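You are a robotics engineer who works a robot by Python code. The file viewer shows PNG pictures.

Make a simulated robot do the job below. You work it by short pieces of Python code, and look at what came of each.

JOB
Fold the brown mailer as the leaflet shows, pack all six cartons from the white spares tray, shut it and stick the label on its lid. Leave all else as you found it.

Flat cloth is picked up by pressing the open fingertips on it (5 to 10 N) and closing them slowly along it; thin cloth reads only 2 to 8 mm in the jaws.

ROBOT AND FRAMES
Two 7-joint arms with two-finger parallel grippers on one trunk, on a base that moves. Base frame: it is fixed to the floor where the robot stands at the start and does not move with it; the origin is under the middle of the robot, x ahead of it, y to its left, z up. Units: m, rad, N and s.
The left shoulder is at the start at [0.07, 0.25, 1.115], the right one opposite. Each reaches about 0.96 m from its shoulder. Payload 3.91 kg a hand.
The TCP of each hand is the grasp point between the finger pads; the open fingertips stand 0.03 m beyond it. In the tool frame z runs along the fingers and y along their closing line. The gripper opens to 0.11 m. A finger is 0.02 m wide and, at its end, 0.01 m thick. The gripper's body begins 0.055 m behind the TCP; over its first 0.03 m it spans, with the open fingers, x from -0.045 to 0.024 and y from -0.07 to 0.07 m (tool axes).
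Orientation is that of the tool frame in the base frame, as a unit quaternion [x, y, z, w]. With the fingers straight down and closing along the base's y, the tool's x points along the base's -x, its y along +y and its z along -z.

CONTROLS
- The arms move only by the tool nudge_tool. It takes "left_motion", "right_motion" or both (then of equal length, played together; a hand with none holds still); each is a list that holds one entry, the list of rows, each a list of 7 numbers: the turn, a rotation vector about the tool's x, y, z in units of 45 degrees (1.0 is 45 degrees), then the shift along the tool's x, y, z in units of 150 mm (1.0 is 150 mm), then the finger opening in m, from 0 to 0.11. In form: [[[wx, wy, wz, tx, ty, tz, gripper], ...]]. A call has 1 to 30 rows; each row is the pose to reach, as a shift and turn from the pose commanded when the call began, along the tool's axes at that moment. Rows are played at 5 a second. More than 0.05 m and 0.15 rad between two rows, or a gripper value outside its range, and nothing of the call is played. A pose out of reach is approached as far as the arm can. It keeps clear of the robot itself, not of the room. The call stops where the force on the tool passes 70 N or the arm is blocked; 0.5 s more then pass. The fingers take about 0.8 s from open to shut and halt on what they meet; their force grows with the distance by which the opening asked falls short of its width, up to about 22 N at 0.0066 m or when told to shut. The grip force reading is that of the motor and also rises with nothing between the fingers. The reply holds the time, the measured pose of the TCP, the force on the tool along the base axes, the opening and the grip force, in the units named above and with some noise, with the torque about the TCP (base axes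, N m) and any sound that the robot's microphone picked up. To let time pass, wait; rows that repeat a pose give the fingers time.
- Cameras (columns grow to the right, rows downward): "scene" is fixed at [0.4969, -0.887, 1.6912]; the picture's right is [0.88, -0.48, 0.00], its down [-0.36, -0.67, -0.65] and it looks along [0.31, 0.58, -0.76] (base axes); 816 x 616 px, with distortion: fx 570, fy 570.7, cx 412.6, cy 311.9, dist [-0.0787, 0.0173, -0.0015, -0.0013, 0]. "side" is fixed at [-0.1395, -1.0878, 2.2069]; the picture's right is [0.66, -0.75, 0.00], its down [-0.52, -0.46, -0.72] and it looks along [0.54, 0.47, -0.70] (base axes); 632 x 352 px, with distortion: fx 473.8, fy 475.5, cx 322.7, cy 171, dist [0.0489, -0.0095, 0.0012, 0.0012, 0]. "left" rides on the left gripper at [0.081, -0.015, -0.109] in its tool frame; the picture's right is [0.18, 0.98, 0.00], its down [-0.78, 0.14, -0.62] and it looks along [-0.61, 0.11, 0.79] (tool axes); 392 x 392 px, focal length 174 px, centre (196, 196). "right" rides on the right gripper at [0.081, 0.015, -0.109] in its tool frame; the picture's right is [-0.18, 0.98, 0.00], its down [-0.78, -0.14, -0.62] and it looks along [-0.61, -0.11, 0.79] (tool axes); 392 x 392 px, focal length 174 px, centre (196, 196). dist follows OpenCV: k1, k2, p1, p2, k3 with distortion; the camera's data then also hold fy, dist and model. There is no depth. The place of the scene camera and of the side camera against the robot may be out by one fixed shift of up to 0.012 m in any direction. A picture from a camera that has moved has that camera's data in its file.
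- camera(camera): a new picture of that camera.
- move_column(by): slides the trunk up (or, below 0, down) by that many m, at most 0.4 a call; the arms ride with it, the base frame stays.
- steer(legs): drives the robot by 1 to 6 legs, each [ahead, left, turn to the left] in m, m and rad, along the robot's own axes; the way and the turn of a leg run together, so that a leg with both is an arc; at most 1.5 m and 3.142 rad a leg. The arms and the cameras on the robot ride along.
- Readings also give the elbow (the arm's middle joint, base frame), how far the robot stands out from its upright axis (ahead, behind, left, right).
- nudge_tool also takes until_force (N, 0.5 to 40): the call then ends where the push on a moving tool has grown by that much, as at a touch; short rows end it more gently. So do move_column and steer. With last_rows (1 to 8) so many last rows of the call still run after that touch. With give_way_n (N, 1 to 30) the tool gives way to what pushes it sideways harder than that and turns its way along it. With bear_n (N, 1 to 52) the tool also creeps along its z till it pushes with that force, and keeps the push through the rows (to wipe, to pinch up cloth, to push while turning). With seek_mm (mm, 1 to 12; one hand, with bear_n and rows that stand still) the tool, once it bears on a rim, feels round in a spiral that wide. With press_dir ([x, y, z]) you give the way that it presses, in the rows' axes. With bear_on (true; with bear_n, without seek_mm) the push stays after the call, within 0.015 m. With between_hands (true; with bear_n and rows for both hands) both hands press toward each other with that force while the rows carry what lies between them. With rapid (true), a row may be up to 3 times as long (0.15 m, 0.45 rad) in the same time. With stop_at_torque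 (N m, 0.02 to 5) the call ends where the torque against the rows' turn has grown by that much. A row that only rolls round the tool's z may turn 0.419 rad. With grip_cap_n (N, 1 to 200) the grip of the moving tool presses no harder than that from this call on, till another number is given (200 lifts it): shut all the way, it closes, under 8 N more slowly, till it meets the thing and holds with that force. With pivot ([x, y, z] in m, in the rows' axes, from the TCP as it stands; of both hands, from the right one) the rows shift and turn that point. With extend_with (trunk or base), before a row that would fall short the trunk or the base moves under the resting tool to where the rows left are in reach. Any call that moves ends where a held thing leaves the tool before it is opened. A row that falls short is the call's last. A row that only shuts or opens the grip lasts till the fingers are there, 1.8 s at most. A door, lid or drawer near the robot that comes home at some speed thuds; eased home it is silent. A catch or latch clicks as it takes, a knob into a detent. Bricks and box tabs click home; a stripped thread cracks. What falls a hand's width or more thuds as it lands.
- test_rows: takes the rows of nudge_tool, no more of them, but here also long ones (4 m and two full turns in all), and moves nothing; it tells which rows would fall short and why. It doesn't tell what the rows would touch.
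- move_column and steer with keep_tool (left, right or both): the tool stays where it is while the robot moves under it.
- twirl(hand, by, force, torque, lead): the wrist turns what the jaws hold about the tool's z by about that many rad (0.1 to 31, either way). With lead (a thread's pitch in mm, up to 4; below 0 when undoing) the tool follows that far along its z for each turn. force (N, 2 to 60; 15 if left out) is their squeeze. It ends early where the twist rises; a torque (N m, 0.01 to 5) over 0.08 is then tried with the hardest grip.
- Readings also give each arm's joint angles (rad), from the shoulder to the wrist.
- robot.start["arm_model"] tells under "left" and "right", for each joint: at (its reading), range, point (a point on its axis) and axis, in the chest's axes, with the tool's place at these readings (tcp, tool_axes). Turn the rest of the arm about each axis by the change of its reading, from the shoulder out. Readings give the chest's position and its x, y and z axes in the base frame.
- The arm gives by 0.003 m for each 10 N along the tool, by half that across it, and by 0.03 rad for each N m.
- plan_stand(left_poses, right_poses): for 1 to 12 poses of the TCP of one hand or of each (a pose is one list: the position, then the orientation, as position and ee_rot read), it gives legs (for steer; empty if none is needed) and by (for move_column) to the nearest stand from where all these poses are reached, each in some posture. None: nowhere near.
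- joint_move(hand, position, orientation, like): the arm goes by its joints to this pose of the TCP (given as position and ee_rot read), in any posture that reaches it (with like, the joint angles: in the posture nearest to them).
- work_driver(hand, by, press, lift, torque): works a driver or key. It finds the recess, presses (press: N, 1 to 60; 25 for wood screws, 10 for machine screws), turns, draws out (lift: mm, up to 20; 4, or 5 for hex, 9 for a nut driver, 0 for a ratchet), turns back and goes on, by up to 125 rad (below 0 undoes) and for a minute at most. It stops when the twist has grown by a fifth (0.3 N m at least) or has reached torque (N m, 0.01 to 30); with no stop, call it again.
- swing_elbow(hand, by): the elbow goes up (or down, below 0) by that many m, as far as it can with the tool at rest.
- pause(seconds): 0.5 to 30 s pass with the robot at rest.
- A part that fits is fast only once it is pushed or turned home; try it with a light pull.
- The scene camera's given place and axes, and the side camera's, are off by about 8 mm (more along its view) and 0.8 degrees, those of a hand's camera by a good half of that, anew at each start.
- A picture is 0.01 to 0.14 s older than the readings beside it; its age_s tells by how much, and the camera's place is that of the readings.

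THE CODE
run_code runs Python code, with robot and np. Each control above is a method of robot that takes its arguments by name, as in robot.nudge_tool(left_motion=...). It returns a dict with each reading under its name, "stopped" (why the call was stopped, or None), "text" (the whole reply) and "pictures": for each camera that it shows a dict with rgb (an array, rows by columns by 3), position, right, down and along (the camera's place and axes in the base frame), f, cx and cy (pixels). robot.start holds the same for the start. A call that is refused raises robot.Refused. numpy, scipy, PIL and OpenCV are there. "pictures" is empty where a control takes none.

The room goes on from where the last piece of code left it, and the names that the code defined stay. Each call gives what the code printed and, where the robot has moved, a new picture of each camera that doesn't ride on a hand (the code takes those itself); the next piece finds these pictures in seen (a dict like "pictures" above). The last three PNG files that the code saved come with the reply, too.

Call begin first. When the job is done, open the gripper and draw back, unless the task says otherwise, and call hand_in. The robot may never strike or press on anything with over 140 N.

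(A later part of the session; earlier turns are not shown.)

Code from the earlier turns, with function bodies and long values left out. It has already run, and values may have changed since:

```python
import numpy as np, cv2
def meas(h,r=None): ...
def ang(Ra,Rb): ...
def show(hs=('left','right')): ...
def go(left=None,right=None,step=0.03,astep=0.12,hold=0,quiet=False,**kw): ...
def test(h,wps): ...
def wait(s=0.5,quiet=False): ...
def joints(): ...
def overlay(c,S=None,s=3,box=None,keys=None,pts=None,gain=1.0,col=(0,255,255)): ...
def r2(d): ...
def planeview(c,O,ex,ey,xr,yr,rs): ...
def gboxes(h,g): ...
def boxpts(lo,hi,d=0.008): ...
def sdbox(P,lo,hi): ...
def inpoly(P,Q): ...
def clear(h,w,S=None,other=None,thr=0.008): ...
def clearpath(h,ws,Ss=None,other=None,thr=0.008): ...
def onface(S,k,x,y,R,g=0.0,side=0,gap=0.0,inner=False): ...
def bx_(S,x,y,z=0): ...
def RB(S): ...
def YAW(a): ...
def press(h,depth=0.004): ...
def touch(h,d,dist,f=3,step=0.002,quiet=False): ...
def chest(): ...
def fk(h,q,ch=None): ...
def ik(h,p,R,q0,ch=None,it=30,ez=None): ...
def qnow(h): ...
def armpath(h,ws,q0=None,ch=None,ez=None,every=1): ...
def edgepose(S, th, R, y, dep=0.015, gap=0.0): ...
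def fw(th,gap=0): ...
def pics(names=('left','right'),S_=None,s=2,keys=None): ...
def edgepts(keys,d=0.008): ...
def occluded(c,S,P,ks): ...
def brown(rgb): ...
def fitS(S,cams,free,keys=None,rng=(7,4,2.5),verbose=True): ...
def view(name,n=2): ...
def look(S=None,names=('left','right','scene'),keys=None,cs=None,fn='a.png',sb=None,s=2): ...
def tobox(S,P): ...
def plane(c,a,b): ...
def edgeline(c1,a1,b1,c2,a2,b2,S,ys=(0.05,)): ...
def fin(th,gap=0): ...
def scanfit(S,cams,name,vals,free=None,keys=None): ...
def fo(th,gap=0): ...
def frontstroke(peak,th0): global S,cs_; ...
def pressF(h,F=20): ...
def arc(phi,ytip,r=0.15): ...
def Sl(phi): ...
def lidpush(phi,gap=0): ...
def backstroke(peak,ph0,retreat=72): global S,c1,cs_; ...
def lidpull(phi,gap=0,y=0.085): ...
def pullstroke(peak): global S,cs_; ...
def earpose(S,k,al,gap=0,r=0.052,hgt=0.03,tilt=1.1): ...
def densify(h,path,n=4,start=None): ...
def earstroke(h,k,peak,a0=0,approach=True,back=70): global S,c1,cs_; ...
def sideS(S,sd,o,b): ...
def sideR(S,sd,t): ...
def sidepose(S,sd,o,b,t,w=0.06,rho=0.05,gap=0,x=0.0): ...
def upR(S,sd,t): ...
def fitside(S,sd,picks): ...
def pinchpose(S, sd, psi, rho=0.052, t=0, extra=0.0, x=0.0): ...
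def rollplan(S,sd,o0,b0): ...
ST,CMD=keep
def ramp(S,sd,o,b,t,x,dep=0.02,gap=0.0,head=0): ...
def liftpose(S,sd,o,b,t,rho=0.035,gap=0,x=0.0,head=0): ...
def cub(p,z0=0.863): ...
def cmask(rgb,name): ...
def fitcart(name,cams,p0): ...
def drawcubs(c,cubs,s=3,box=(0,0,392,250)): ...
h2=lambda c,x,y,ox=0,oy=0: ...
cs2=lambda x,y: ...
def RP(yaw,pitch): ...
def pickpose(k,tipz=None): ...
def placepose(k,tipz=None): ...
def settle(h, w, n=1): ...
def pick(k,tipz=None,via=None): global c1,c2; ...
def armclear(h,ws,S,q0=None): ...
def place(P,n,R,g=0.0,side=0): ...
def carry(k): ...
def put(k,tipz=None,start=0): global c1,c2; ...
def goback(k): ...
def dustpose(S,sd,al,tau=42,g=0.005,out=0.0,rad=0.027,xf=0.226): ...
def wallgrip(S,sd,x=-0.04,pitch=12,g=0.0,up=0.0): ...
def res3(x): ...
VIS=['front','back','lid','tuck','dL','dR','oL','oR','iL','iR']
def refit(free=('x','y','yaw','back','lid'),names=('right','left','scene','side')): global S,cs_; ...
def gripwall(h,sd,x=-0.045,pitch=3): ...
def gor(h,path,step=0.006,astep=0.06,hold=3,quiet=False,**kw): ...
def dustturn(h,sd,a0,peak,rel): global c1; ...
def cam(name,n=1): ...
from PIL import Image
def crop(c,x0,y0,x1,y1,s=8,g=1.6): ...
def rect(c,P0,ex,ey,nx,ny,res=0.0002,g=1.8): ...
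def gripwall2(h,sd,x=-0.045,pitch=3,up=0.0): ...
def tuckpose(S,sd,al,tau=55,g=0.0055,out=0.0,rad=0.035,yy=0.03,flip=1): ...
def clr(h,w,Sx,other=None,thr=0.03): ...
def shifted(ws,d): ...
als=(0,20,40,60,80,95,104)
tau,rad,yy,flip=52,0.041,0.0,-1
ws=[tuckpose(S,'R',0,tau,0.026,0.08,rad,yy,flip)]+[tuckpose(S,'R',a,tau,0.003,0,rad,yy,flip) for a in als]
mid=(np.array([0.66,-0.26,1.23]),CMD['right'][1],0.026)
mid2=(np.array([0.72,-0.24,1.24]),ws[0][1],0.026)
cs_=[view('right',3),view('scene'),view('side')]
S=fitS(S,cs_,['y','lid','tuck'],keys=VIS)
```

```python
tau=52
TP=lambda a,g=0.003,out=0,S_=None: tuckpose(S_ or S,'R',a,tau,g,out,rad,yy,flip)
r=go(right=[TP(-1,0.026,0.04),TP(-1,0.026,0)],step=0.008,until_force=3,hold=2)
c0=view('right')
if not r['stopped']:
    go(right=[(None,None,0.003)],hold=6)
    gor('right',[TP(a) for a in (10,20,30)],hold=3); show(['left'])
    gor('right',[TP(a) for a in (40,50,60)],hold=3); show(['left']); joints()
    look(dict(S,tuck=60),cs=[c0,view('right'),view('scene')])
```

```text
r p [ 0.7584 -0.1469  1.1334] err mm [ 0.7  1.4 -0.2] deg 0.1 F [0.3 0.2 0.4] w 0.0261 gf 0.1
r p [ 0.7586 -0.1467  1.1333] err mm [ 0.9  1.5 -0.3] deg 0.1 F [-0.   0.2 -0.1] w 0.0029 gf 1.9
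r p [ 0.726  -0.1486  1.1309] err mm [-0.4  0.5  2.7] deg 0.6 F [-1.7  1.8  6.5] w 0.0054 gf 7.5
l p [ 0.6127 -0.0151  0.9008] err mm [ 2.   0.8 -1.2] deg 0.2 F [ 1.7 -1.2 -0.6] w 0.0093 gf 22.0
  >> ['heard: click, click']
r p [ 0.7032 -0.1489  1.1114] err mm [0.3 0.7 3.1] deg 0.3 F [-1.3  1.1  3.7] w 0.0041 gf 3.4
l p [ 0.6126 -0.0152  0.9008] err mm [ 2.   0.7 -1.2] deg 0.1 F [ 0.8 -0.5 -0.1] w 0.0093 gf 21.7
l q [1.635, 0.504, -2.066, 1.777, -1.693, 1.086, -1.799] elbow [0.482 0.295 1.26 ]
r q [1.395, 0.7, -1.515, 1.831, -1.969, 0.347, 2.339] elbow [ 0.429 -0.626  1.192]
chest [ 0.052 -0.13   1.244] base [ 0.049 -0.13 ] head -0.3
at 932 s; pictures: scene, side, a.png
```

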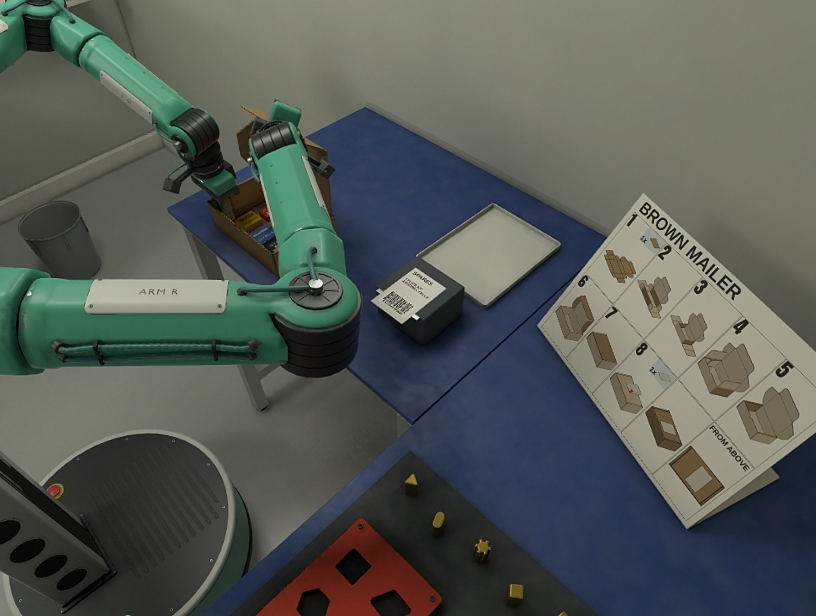

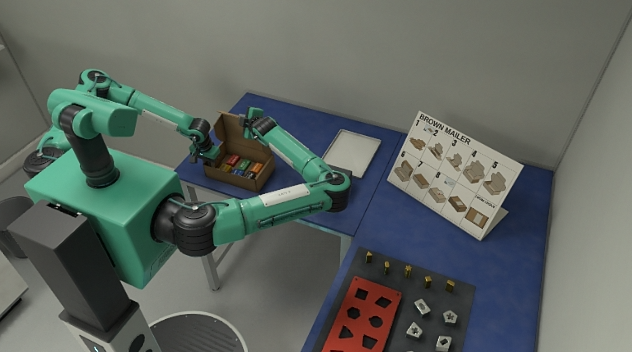

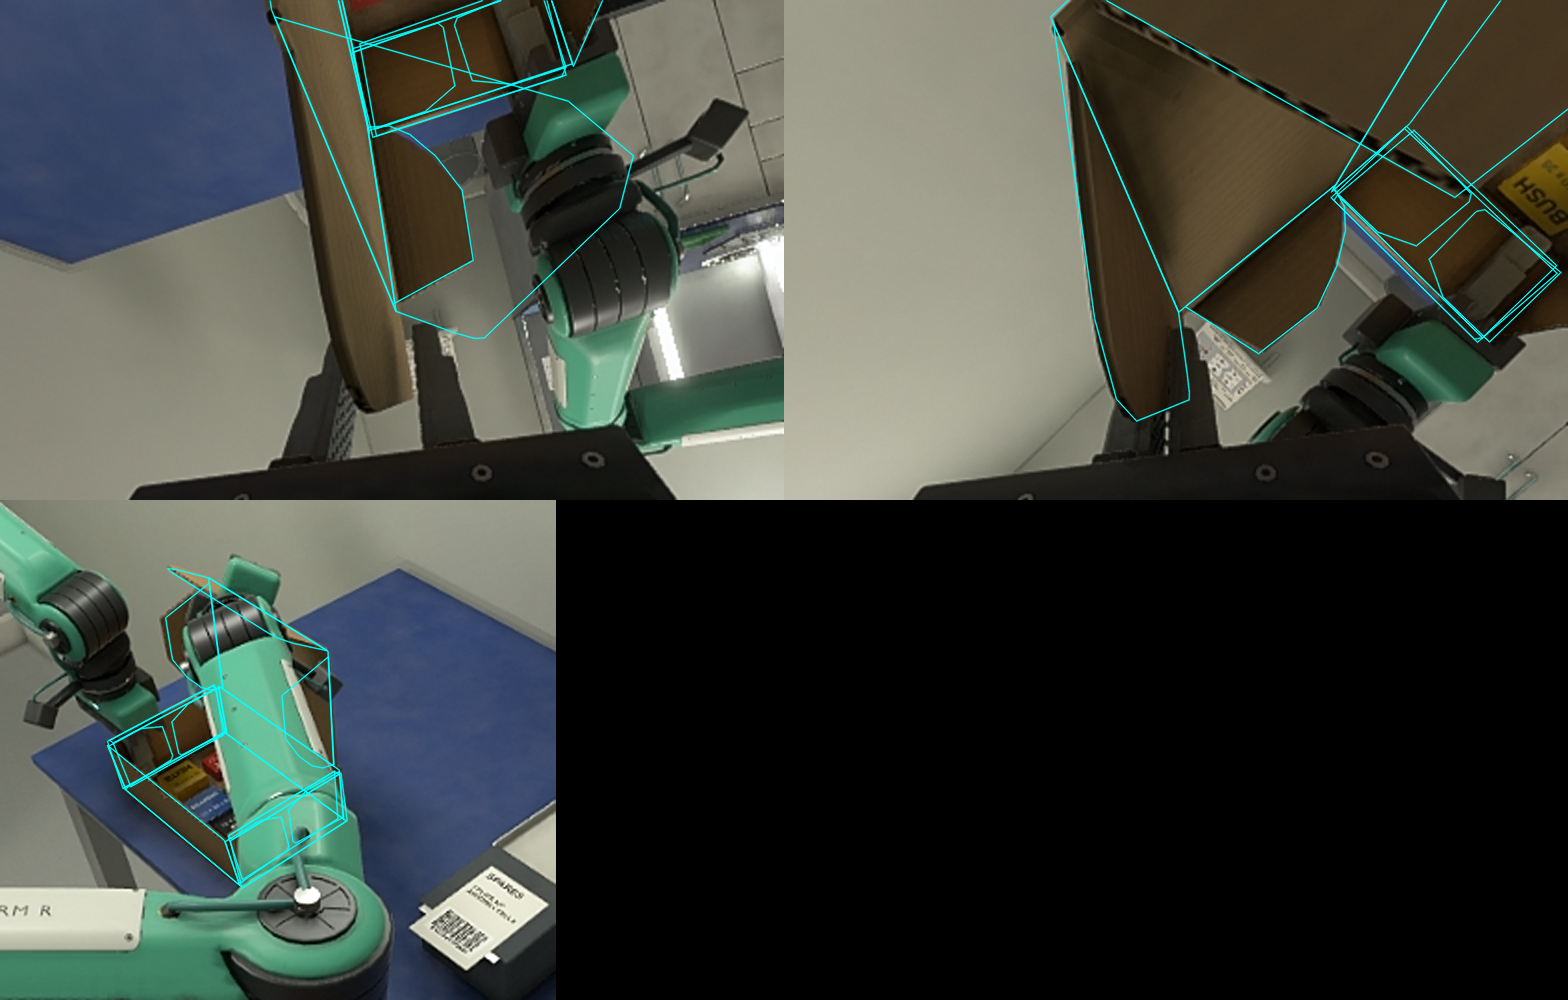

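```python
TQ=lambda a,g=0.003,out=0: (TP(a,g,out)[0]+[0,0,0.002],TP(a,g,out)[1],g)
gor('right',[TQ(a) for a in (70,80,88)],hold=3); show(['left']); joints()
c0=view('right')
look(dict(S,tuck=88),cs=[c0,view('scene')])
print(test('right',[TQ(a) for a in (94,100,105)]))
```

```text
r p [ 0.6912 -0.1509  1.0835] err mm [-1.6 -1.   0.1] deg 0.2 F [-1.2  0.7  2.5] w 0.0033 gf 3.0
l p [ 0.6128 -0.0151  0.9007] err mm [ 2.1  0.8 -1.3] deg 0.2 F [ 0.7 -0.4 -0. ] w 0.0093 gf 21.7
l q [1.637, 0.504, -2.066, 1.778, -1.691, 1.087, -1.798] elbow [0.479 0.294 1.26 ]
r q [0.946, 0.668, -1.159, 1.876, -2.606, 0.239, 2.232] elbow [ 0.382 -0.614  1.062]
chest [ 0.052 -0.128  1.243] base [ 0.049 -0.13 ] head -0.3
every row is in reach
at 935 s; pictures: scene, side, a.png
```

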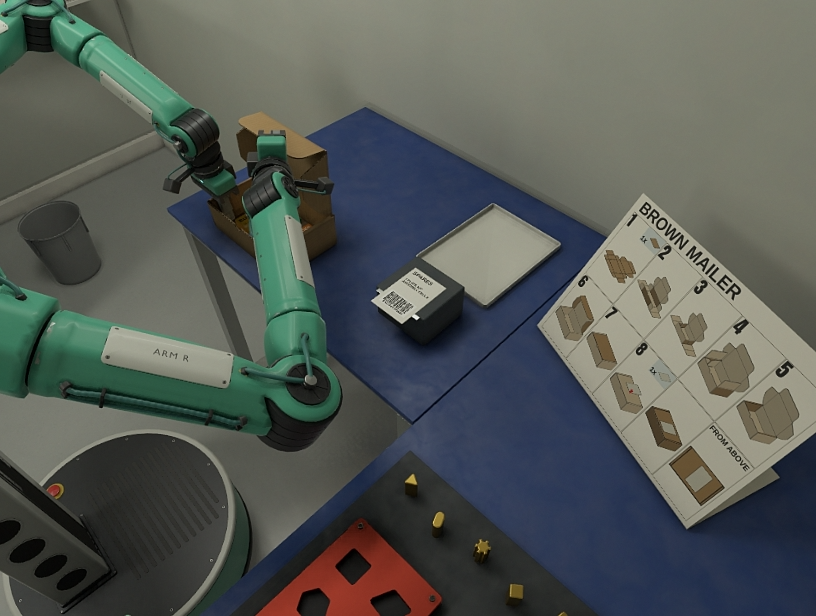

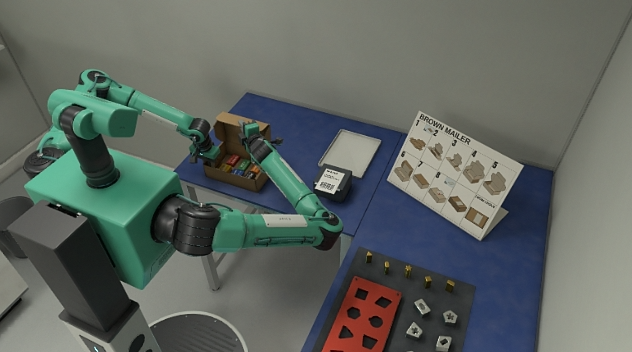

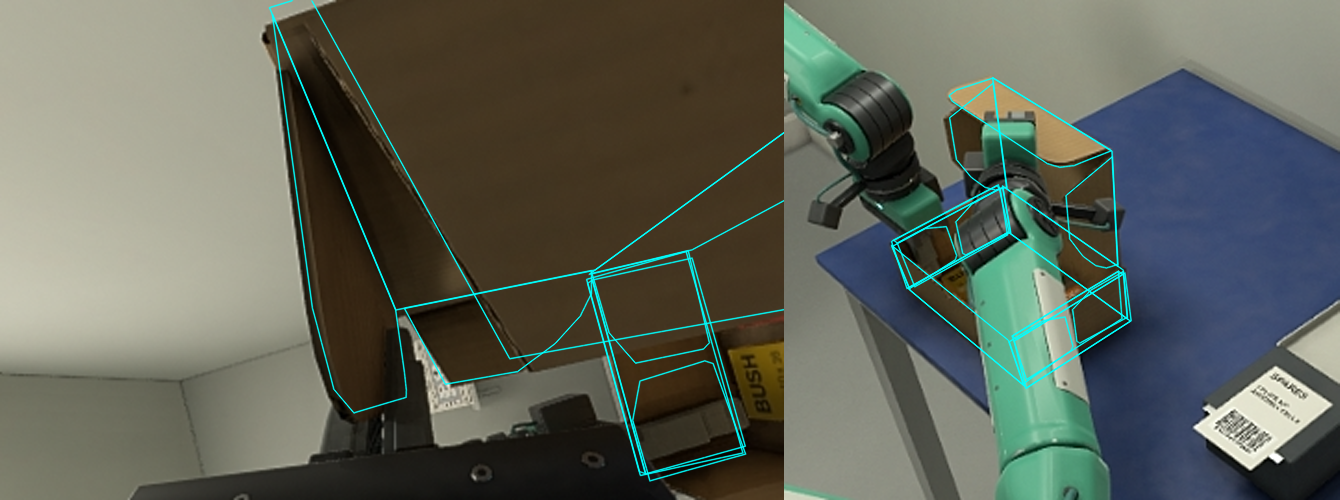

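```python
gor('right',[TQ(a) for a in (94,100,106)],hold=5,astep=0.04); show(['left']); joints()
c0=view('right'); c00=view('scene')
gor('right',[TQ(a) for a in (98,90,82,74)],hold=3,astep=0.04)
gor('right',[TQ(74,0.03)],hold=5); joints()
c1=view('right',3)
S['tuck']=72
cs_=[c1,view('scene'),view('side')]
S=fitS(S,cs_,['lid','tuck'],keys=VIS)
a1=overlay(c0,dict(S,tuck=104),2); a2=overlay(c1,S,2)
Image.fromarray(np.hstack([a1,a2])).save('a.png')
```

```text
STOPPED stopped in row 5 (right hand): the held thing left the tool; the commanded pose is now the measured one
r p [ 0.6927 -0.15    1.0646] err mm [-0.8 -0.1 -0.2] deg 0.5 F [-0.8 -0.8  4.7] w 0.0031 gf 2.5
l p [ 0.6126 -0.0152  0.9008] err mm [0. 0. 0.] deg 0.1 F [ 1.2 -0.1 -0.1] w 0.0093 gf 22.5
l q [1.637, 0.504, -2.066, 1.778, -1.689, 1.087, -1.799] elbow [0.479 0.294 1.26 ]
r q [0.738, 0.592, -1.005, 1.803, -2.707, 0.026, 1.902] elbow [ 0.349 -0.591  0.996]
chest [ 0.052 -0.13   1.244] base [ 0.049 -0.13 ] head -0.3
r p [ 0.6951 -0.1498  1.0942] err mm [-1.1  0.  -3.3] deg 0.4 F [-0.1  1.2  1.6] w 0.0031 gf 3.1
r p [ 0.6951 -0.15    1.0945] err mm [-1.1 -0.2 -3. ] deg 0.1 F [0.  0.3 0.1] w 0.0300 gf 0.1
l q [1.639, 0.506, -2.066, 1.782, -1.691, 1.089, -1.798] elbow [0.48  0.295 1.257]
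r q [0.944, 0.632, -1.038, 1.878, -2.185, 0.478, 2.025] elbow [ 0.388 -0.604  1.054]
chest [ 0.053 -0.13   1.243] base [ 0.049 -0.13 ] head -0.3
fit n=222 med=0.45 lid=-1.6(0.1) tuck=71.9(0.3)
at 944 s; pictures: scene, side, a.png
```

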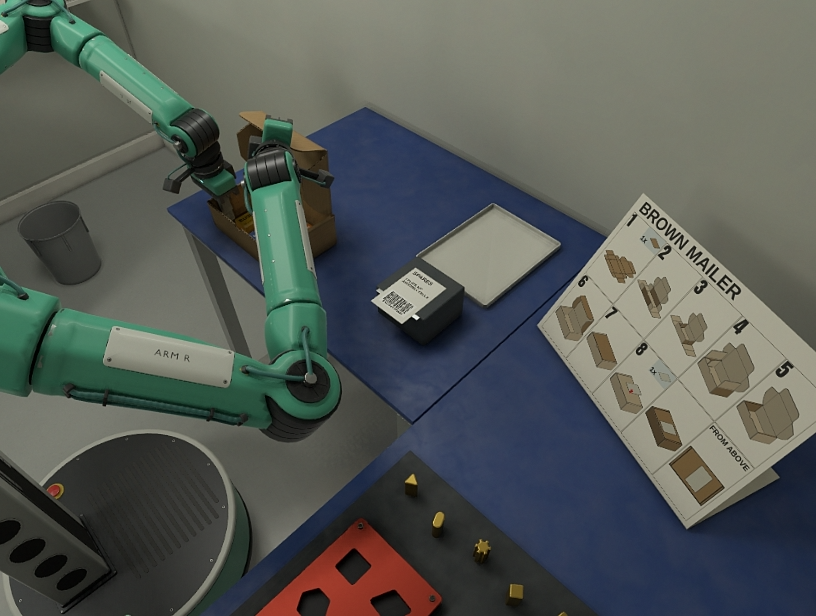

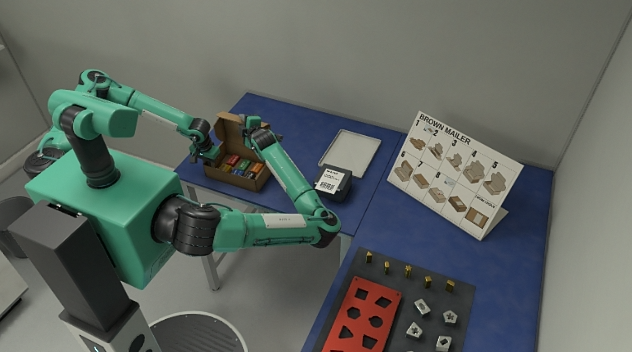

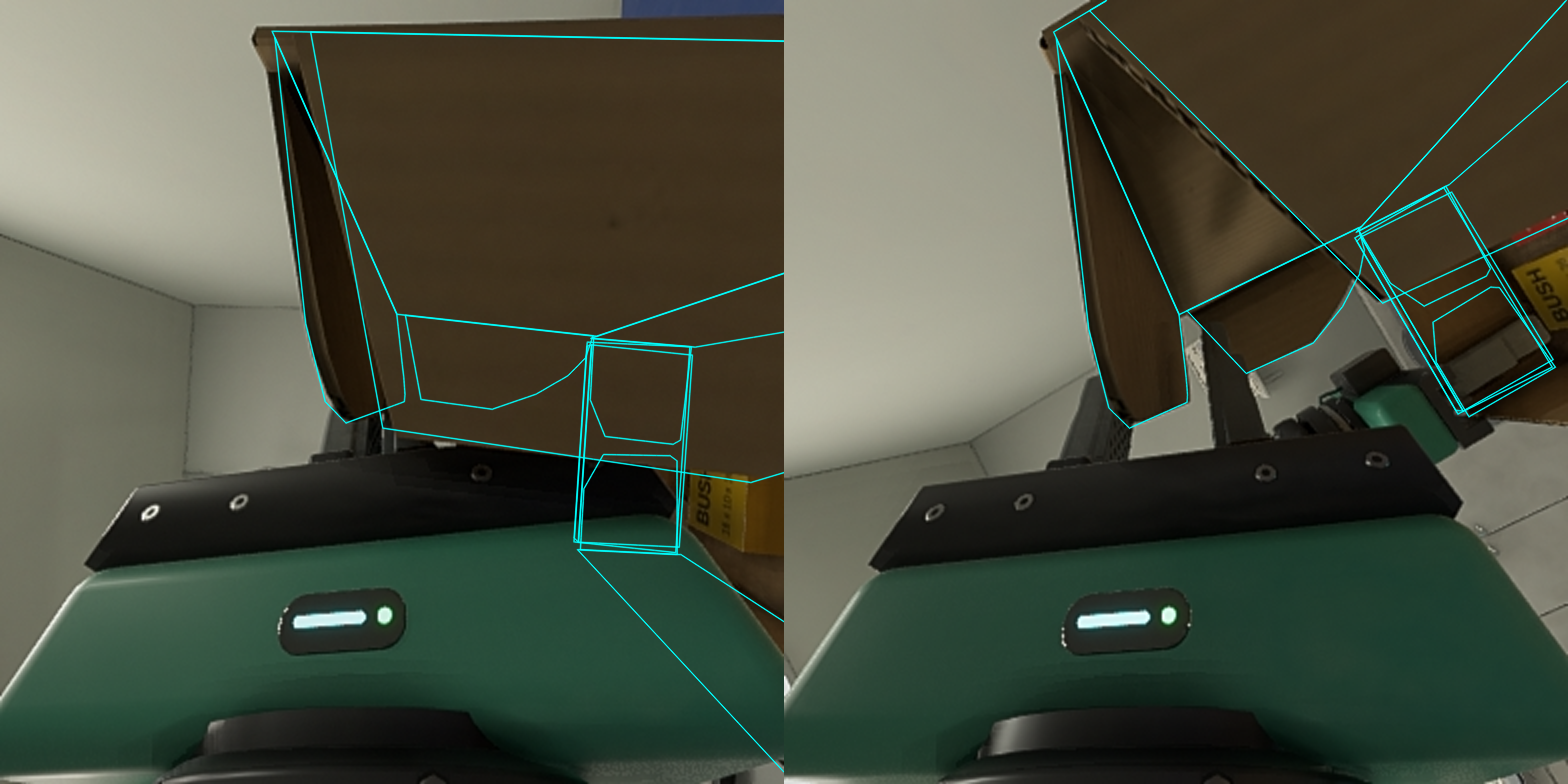

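```python
w_=[TQ(74,0.03,0.09),(np.array([0.58,-0.30,1.13]),TQ(55)[1],0.03)]
Rdn=RB(S)@RP(0,0)
w_+= [(np.array([0.56,-0.32,1.10]),RB(S)@YAW(-90),0.03)]
clearpath('right',w_,S,CMD['left'],0.02)
print(np.round(TQ(55)[1],2),np.round(YAW(-90),2),np.round(YAW(90),2))
for y_ in (-180,-135,-90):
    print(y_,np.degrees(ang(TQ(55)[1],YAW(y_))))
armpath('right',densify('right',w_)[::3])
```

```text
right clear: 
[[ 0.63 -0.63  0.46]
 [-0.6  -0.02  0.8 ]
 [-0.5  -0.78 -0.39]] [[-0.  1.  0.]
 [ 1.  0.  0.]
 [ 0.  0. -1.]] [[-0. -1.  0.]
 [-1.  0.  0.]
 [ 0.  0. -1.]]
-180 89.10347079989589
-135 120.89177001391963
-90 157.06859070584312
0 [ 0.94  0.68 -1.03  1.92 -2.16  0.47  2.02] elb [ 0.38 -0.62  1.06]  
1 [ 0.91  0.86 -1.01  2.06 -2.08  0.43  2.01] elb [ 0.34 -0.68  1.08]  
2 [ 0.96  1.08 -1.01  2.18 -1.73  0.52  2.  ] elb [ 0.29 -0.73  1.14]  
3 [ 1.17  0.92 -1.01  1.89 -1.16  1.4   0.5 ] elb [ 0.35 -0.69  1.15]
at 944 s; pictures: none, as the robot has not moved
```

```python
w_=[TQ(74,0.03,0.07),(np.array([0.60,-0.27,1.14]),TQ(50)[1],0.03),(np.array([0.58,-0.32,1.12]),RB(S)@YAW(-170),0.03),(np.array([0.58,-0.33,1.10]),RB(S)@YAW(-90),0.03)]
clearpath('right',w_,S,CMD['left'],0.02)
go(right=w_,hold=2); joints()
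go(left=[(None,None,0.026)],hold=4)
go(left=[(CMD['left'][0]+[-0.005,0,0.09],None,0.026)],step=0.012,hold=2)
tgt=bx_(S,-0.065,0.04,0.125)
w_=[(tgt,RB(S)@RP(0,25),0.09)]
clearpath('left',w_,S,CMD['right'],0.02)
```

```text
right clear: f+/tuck 18@0, f-/tuck 17@0
r p [ 0.5808 -0.3297  1.098 ] err mm [ 0.8  0.3 -2. ] deg 0.5 F [-0.3  0.2  0. ] w 0.0300 gf 0.1
l q [1.642, 0.506, -2.065, 1.784, -1.688, 1.091, -1.799] elbow [0.479 0.296 1.258]
r q [1.487, 0.789, -1.335, 1.95, -1.557, 1.756, -0.447] elbow [ 0.41  -0.653  1.223]
chest [ 0.054 -0.128  1.241] base [ 0.049 -0.13 ] head -0.3
l p [ 0.613  -0.015   0.9009] err mm [0.4 0.2 0.1] deg 0.1 F [-0.1  0.1 -0.1] w 0.0259 gf 0.1
l p [ 0.6086 -0.0161  0.9891] err mm [ 0.9 -1.  -1.7] deg 0.1 F [-0.4 -0.1 -0. ] w 0.0259 gf 0.1
left clear:
at 955 s; pictures: scene, side
```

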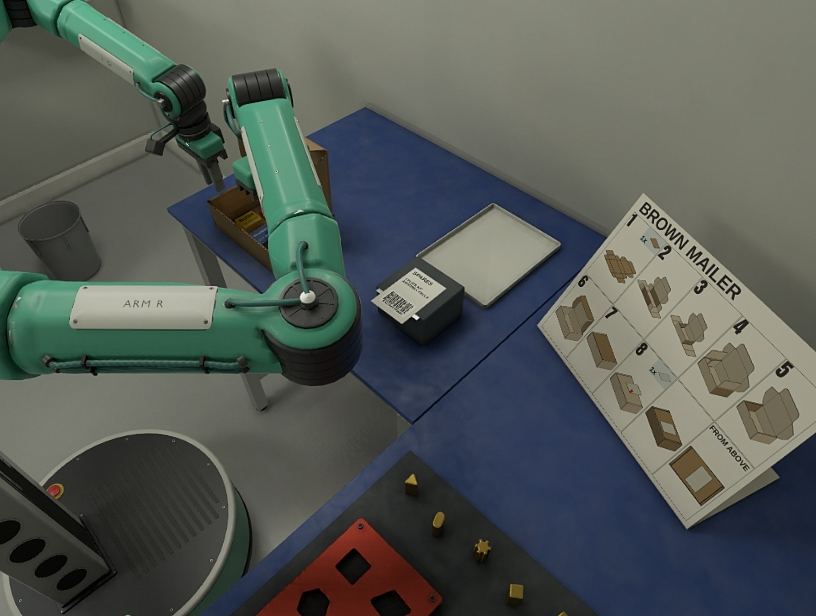

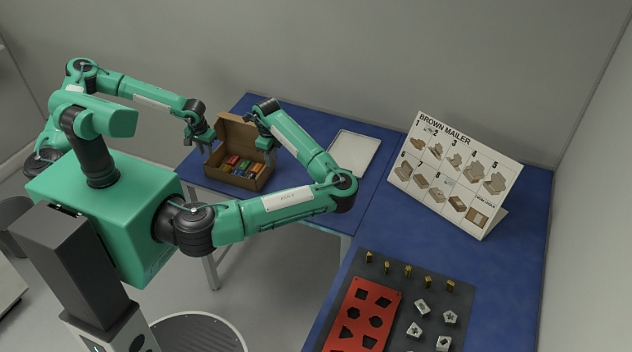

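```python
Rv=RB(S)@RP(0,8)
w1=[(bx_(S,-0.04,0.05,0.13),Rv,0.11)]; w2=[(bx_(S,-0.04,-0.01,0.13),Rv,0.02)]
clearpath('left',w1+w2,S,CMD['right'],0.02)
go(left=w1,hold=3); cA=view('left',5)
go(left=w2,hold=4); cB=view('left',5)
S=fitS(S,[cA,cB,view('right'),view('scene')],['x','y','yaw'],keys=VIS)
Rb=RB(S)
a=rect(cA,bx_(S,-0.08,-0.085,0.003),Rb[:,0],-Rb[:,1],800,250)
b=rect(cB,bx_(S,-0.08,0.085,0.003),Rb[:,0],Rb[:,1],800,250,g=2.6)
Image.fromarray(np.vstack([a,b])).resize((1600,1000)).save('a.png')
look(None,cs=[cA,cB],fn='b.png')
```

```text
left clear: 
l p [ 0.6198 -0.0786  0.9876] err mm [-1.5 -0.6 -2.4] deg 0.4 F [-0.2 -0.2 -0.2] w 0.1099 gf 0.1
l p [ 0.6211 -0.1396  0.9874] err mm [-1.6 -1.6 -2.6] deg 0.1 F [-0.  -0.1  0.1] w 0.0198 gf 0.1
fit n=170 med=0.56 x=0.6645 y=-0.1275 yaw=1.9(0.2)
at 958 s; pictures: scene, side, a.png, b.png
```

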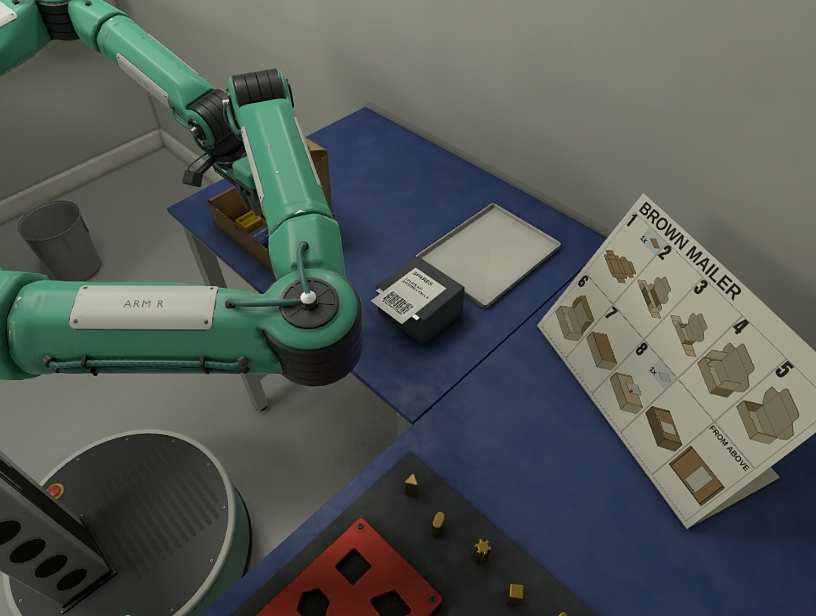

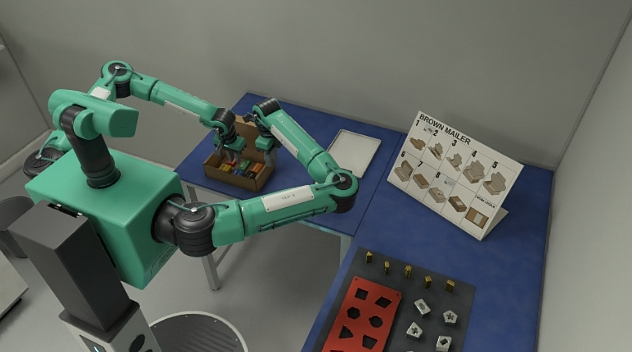

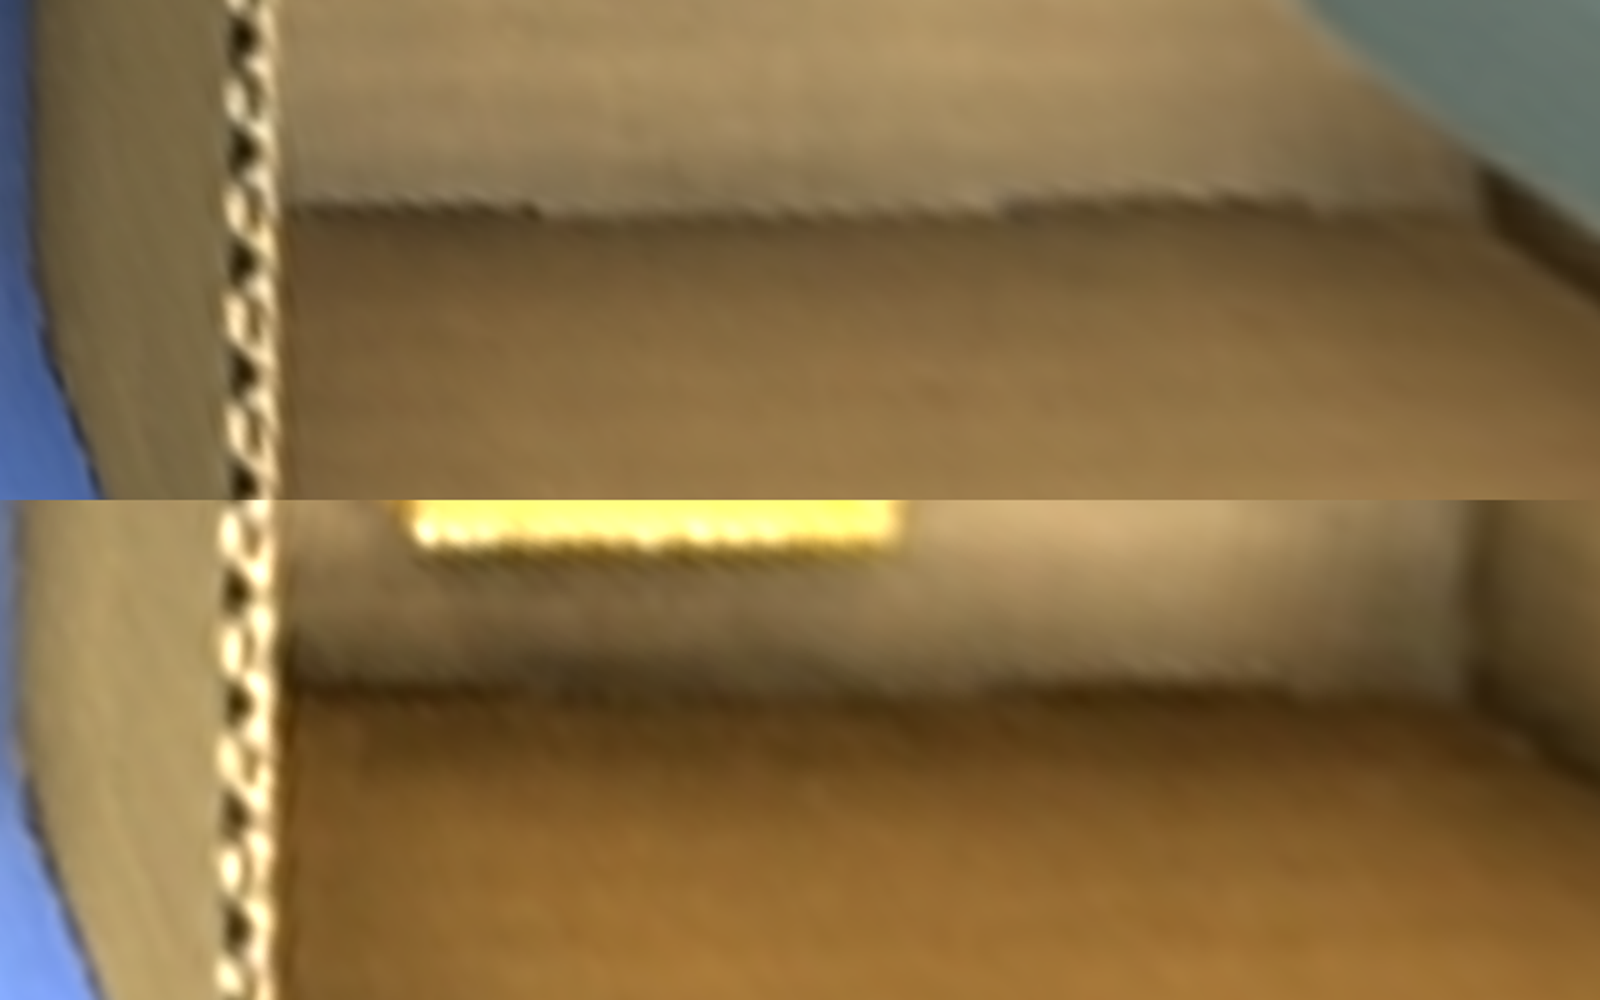

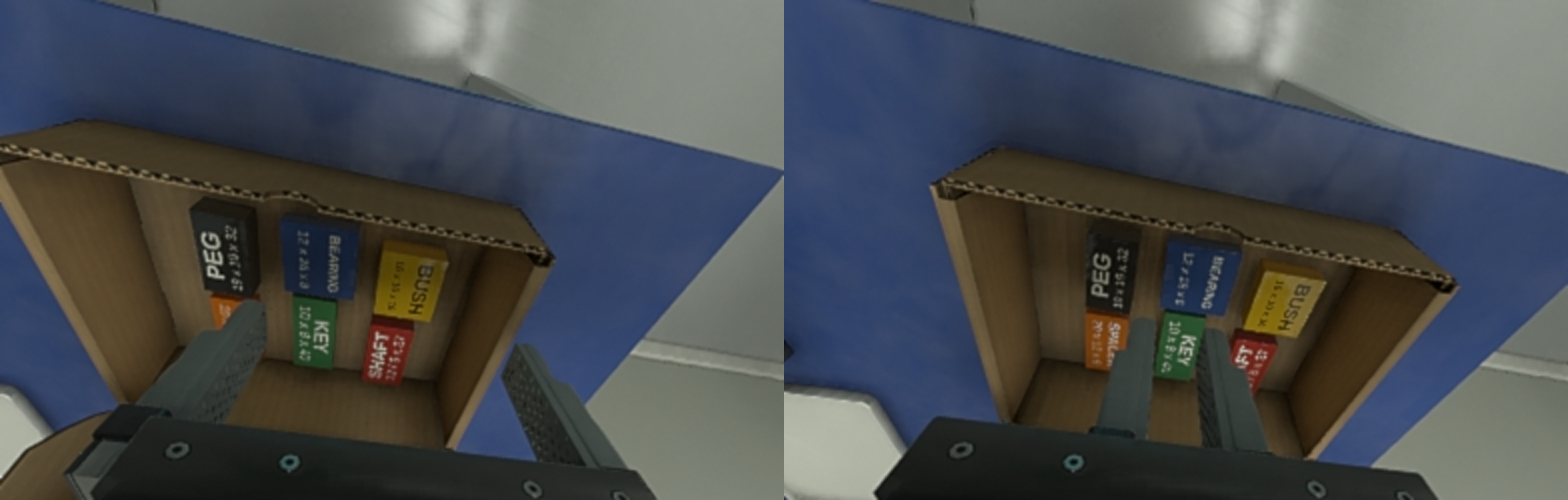

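```python
def spinepose(sd,x,pitch,h):
    sg=1 if sd=='L' else -1; R=RB(S)@RP(0,pitch)
    return (bx_(S,x,sg*0.1135,h)-R[:,2]*0.03,R,0.0)
wL=[spinepose('L',-0.03,8,0.105),spinepose('L',-0.03,8,0.088)]
clearpath('left',wL+[spinepose('L',-0.03,8,0.074)],S,CMD['right'],0.015)
go(left=wL,hold=4,quiet=True)
e=meas('left')[0]-CMD['left'][0]; e[2]=0
go(left=[(CMD['left'][0]-e,)],hold=2,quiet=True)
touch('left',[0,0,-1],0.025,2.5,0.002)
z0=meas('left')[0][2]; print('tip z',tobox(meas('left')[0]+meas('left')[1][:,2]*0.03))
pressF('left',18)
print('tip z',tobox(meas('left')[0]+meas('left')[1][:,2]*0.03))
c0=view('left'); 
go(left=[(CMD['left'][0]+[0,0,0.035],)],step=0.01,hold=2)
look(None,cs=[c0,view('right')])
```

```text
left clear: f+/oL -1@2, f-/oL 3@2, f+/sL -1@2, f-/sL -1@2, f+/iL 2@2, f-/iL -1@2, f+/feL 2@2, f-/feL 2@2
  >> ['heard: click, click']
  STOPPED stopped in row 8 (left hand): the force on the tool changed by as much as was asked; the commanded pose now lies on the row's line, as far along as th
l p [ 0.6291 -0.0177  0.9651] err mm [0. 0. 0.] deg 0.0 F [-0.2  0.8 -0.4] w 0.0000 gf 17.2
Traceback (most recent call last):
  File "code119", line 10, in <module>
    z0=meas('left')[0][2]; print('tip z',tobox(meas('left')[0]+meas('left')[1][:,2]*0.03))
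                                         ~~~~~^^^^^^^^^^^^^^^^^^^^^^^^^^^^^^^^^^^^^^^^^^^
TypeError: tobox() missing 1 required positional argument: 'P'
at 963 s; pictures: scene, side
```

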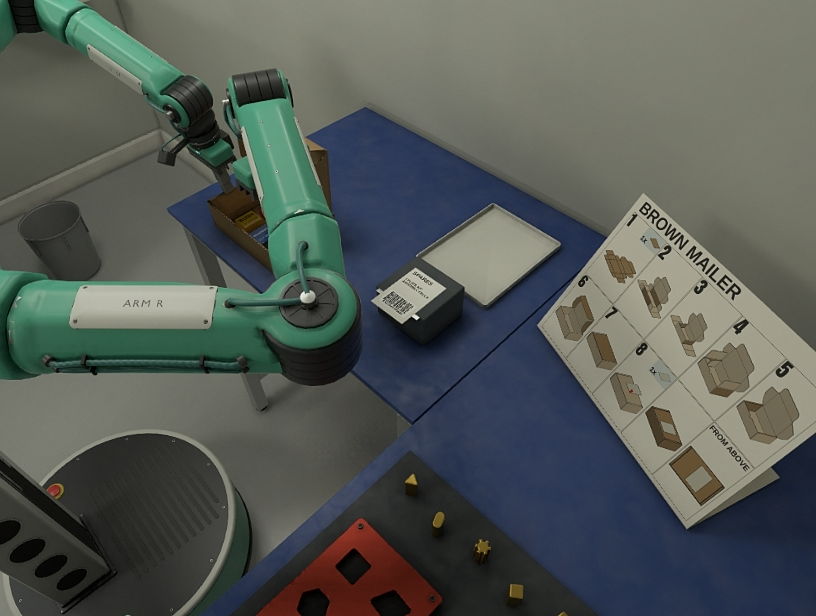

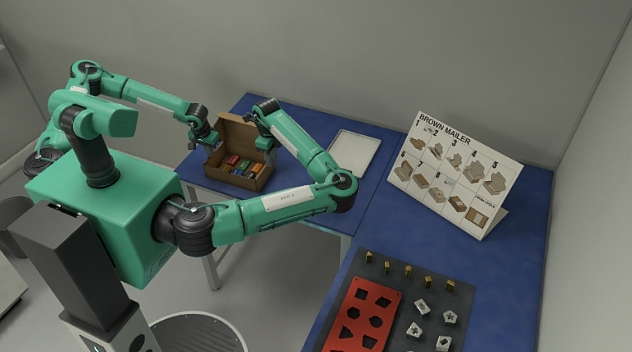

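```python
def tip(h): 
    p,R=meas(h)[:2]; return np.round(tobox(S,p+R[:,2]*0.03),4)
print(tip('left'))
pressF('left',18); print(tip('left'))
go(left=[(CMD['left'][0]+[0,0,0.018],)],step=0.004,hold=5)
wait(3)
print('second touch'); touch('left',[0,0,-1],0.025,2.5,0.002); print(tip('left'))
pressF('left',12); print(tip('left'))
go(left=[(CMD['left'][0]+[0,0,0.018],)],step=0.004,hold=5)
```

```text
[-0.0276  0.1108  0.0754]
  STOPPED stopped in row 2 (left hand): the force on the tool changed by as much as was asked; the commanded pose now lies on the row's line, as far along as th
l p [ 0.6282 -0.0169  0.9661] err mm [-0.7  0.4 10.3] deg 0.4 F [ 0.1 -0.  16. ] w 0.0000 gf 17.8
[-0.0284  0.1115  0.0764]
l p [ 0.628  -0.0161  0.9753] err mm [-0.9  1.2  1.5] deg 0.1 F [ 0.1  0.2 -0.2] w 0.0000 gf 17.5
l p [ 0.628  -0.0161  0.9752] err mm [-0.9  1.2  1.4] deg 0.1 F [0.2 0.1 0.1] w 0.0000 gf 17.7
r p [ 0.5797 -0.3293  1.0979] err mm [-0.3  0.7 -2.1] deg 0.5 F [ 0.1  0.  -0.2] w 0.0300 gf 0.0
second touch
  STOPPED stopped in row 7 (left hand): the force on the tool changed by as much as was asked; the commanded pose now lies on the row's line, as far along as th
l p [ 0.6281 -0.0183  0.9658] err mm [0. 0. 0.] deg 0.0 F [-0.   0.3 -0.6] w 0.0000 gf 17.9
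[-0.0287  0.1102  0.0761]
  STOPPED stopped in row 2 (left hand): the force on the tool changed by as much as was asked; the commanded pose now lies on the row's line, as far along as th
l p [ 0.6289 -0.018   0.9654] err mm [0.3 0.1 6.2] deg 0.1 F [-0.1  0.1 12.1] w 0.0000 gf 17.4
[-0.0278  0.1105  0.0757]
l p [ 0.6284 -0.0164  0.9771] err mm [-0.2  1.6 -0.1] deg 0.0 F [-0.1 -0.  -0.2] w 0.0000 gf 17.4
at 978 s; pictures: scene, side
```

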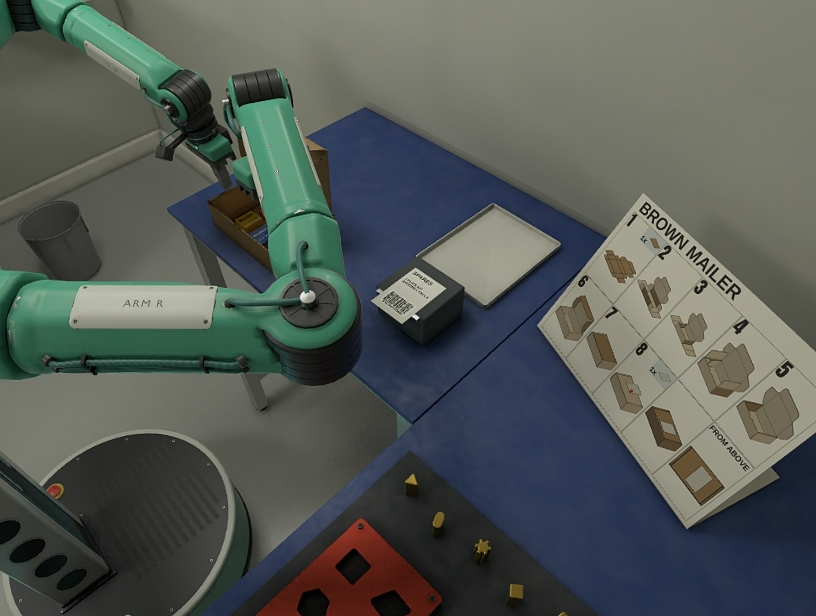

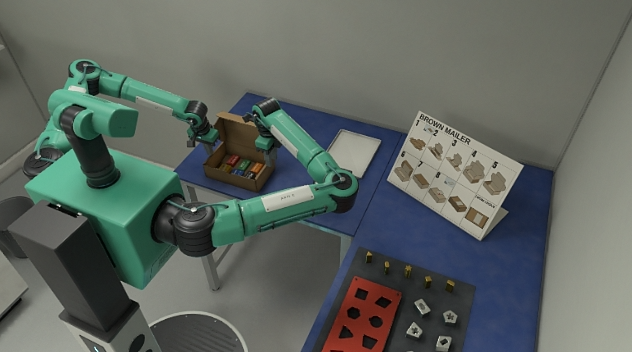

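```python
go(left=[(bx_(S,-0.07,0.17,0.17),RB(S)@RP(0,10),0.026)],quiet=True)
wR=[(np.array([0.58,-0.31,1.06]),RB(S)@RP(0,8),0.0),spinepose('R',-0.03,8,0.115),spinepose('R',-0.03,8,0.088)]
clearpath('right',wR+[spinepose('R',-0.03,8,0.076)],S,CMD['left'],0.015)
go(right=wR,hold=4,quiet=True)
e=meas('right')[0]-CMD['right'][0]; e[2]=0
go(right=[(CMD['right'][0]-e,)],hold=2,quiet=True)
print('first touch'); touch('right',[0,0,-1],0.025,2.5,0.002); print(tip('right'))
pressF('right',18); print(tip('right'))
go(right=[(CMD['right'][0]+[0,0,0.018],)],step=0.004,hold=5)
wait(2,True)
print('second touch'); touch('right',[0,0,-1],0.025,2.5,0.002); print(tip('right'))
go(right=[(CMD['right'][0]+[0,0,0.04],)],step=0.008,hold=3)
cs_=refit(('x','y','yaw','lid','tuck'))
look(S,cs=cs_[:3])
```

```text
right clear: f+/oR 3@3, f-/oR 1@3, f+/sR 1@3, f-/sR 1@3, f+/iR 1@3, f-/iR 3@3, f+/feR 3@3, f-/feR 4@3
first touch
  STOPPED stopped in row 7 (right hand): the force on the tool changed by as much as was asked; the commanded pose now lies on the row's line, as far along as t
r p [ 0.6322 -0.2412  0.9661] err mm [0. 0. 0.] deg 0.0 F [ 0.5 -1.   0.8] w 0.0000 gf 15.5
[-0.0321 -0.1126  0.0764]
  STOPPED stopped in row 2 (right hand): the force on the tool changed by as much as was asked; the commanded pose now lies on the row's line, as far along as t
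r p [ 0.6305 -0.24    0.9647] err mm [-1.2  0.7  7.6] deg 0.4 F [-2.6  0.6 18.1] w 0.0000 gf 15.3
[-0.0338 -0.1113  0.075 ]
r p [ 0.632  -0.243   0.9738] err mm [ 0.3 -2.3 -1.3] deg 0.2 F [-0.1  0.   0.1] w 0.0000 gf 15.4
second touch
  STOPPED stopped in row 6 (right hand): the force on the tool changed by as much as was asked; the commanded pose now lies on the row's line, as far along as t
r p [ 0.6319 -0.2428  0.9655] err mm [0. 0. 0.] deg 0.0 F [1.1 0.4 0. ] w 0.0000 gf 15.8
[-0.0324 -0.1142  0.0758]
r p [ 0.6331 -0.2428  1.006 ] err mm [ 1.1 -0.   0.5] deg 0.0 F [-0.3 -0.1  0.2] w 0.0000 gf 15.4
fit n=248 med=0.49 x=0.6616 y=-0.1258 yaw=1.7(0.1) lid=-2.5(1.6) tuck=70.6(3.9)
at 998 s; pictures: scene, side, a.png
```

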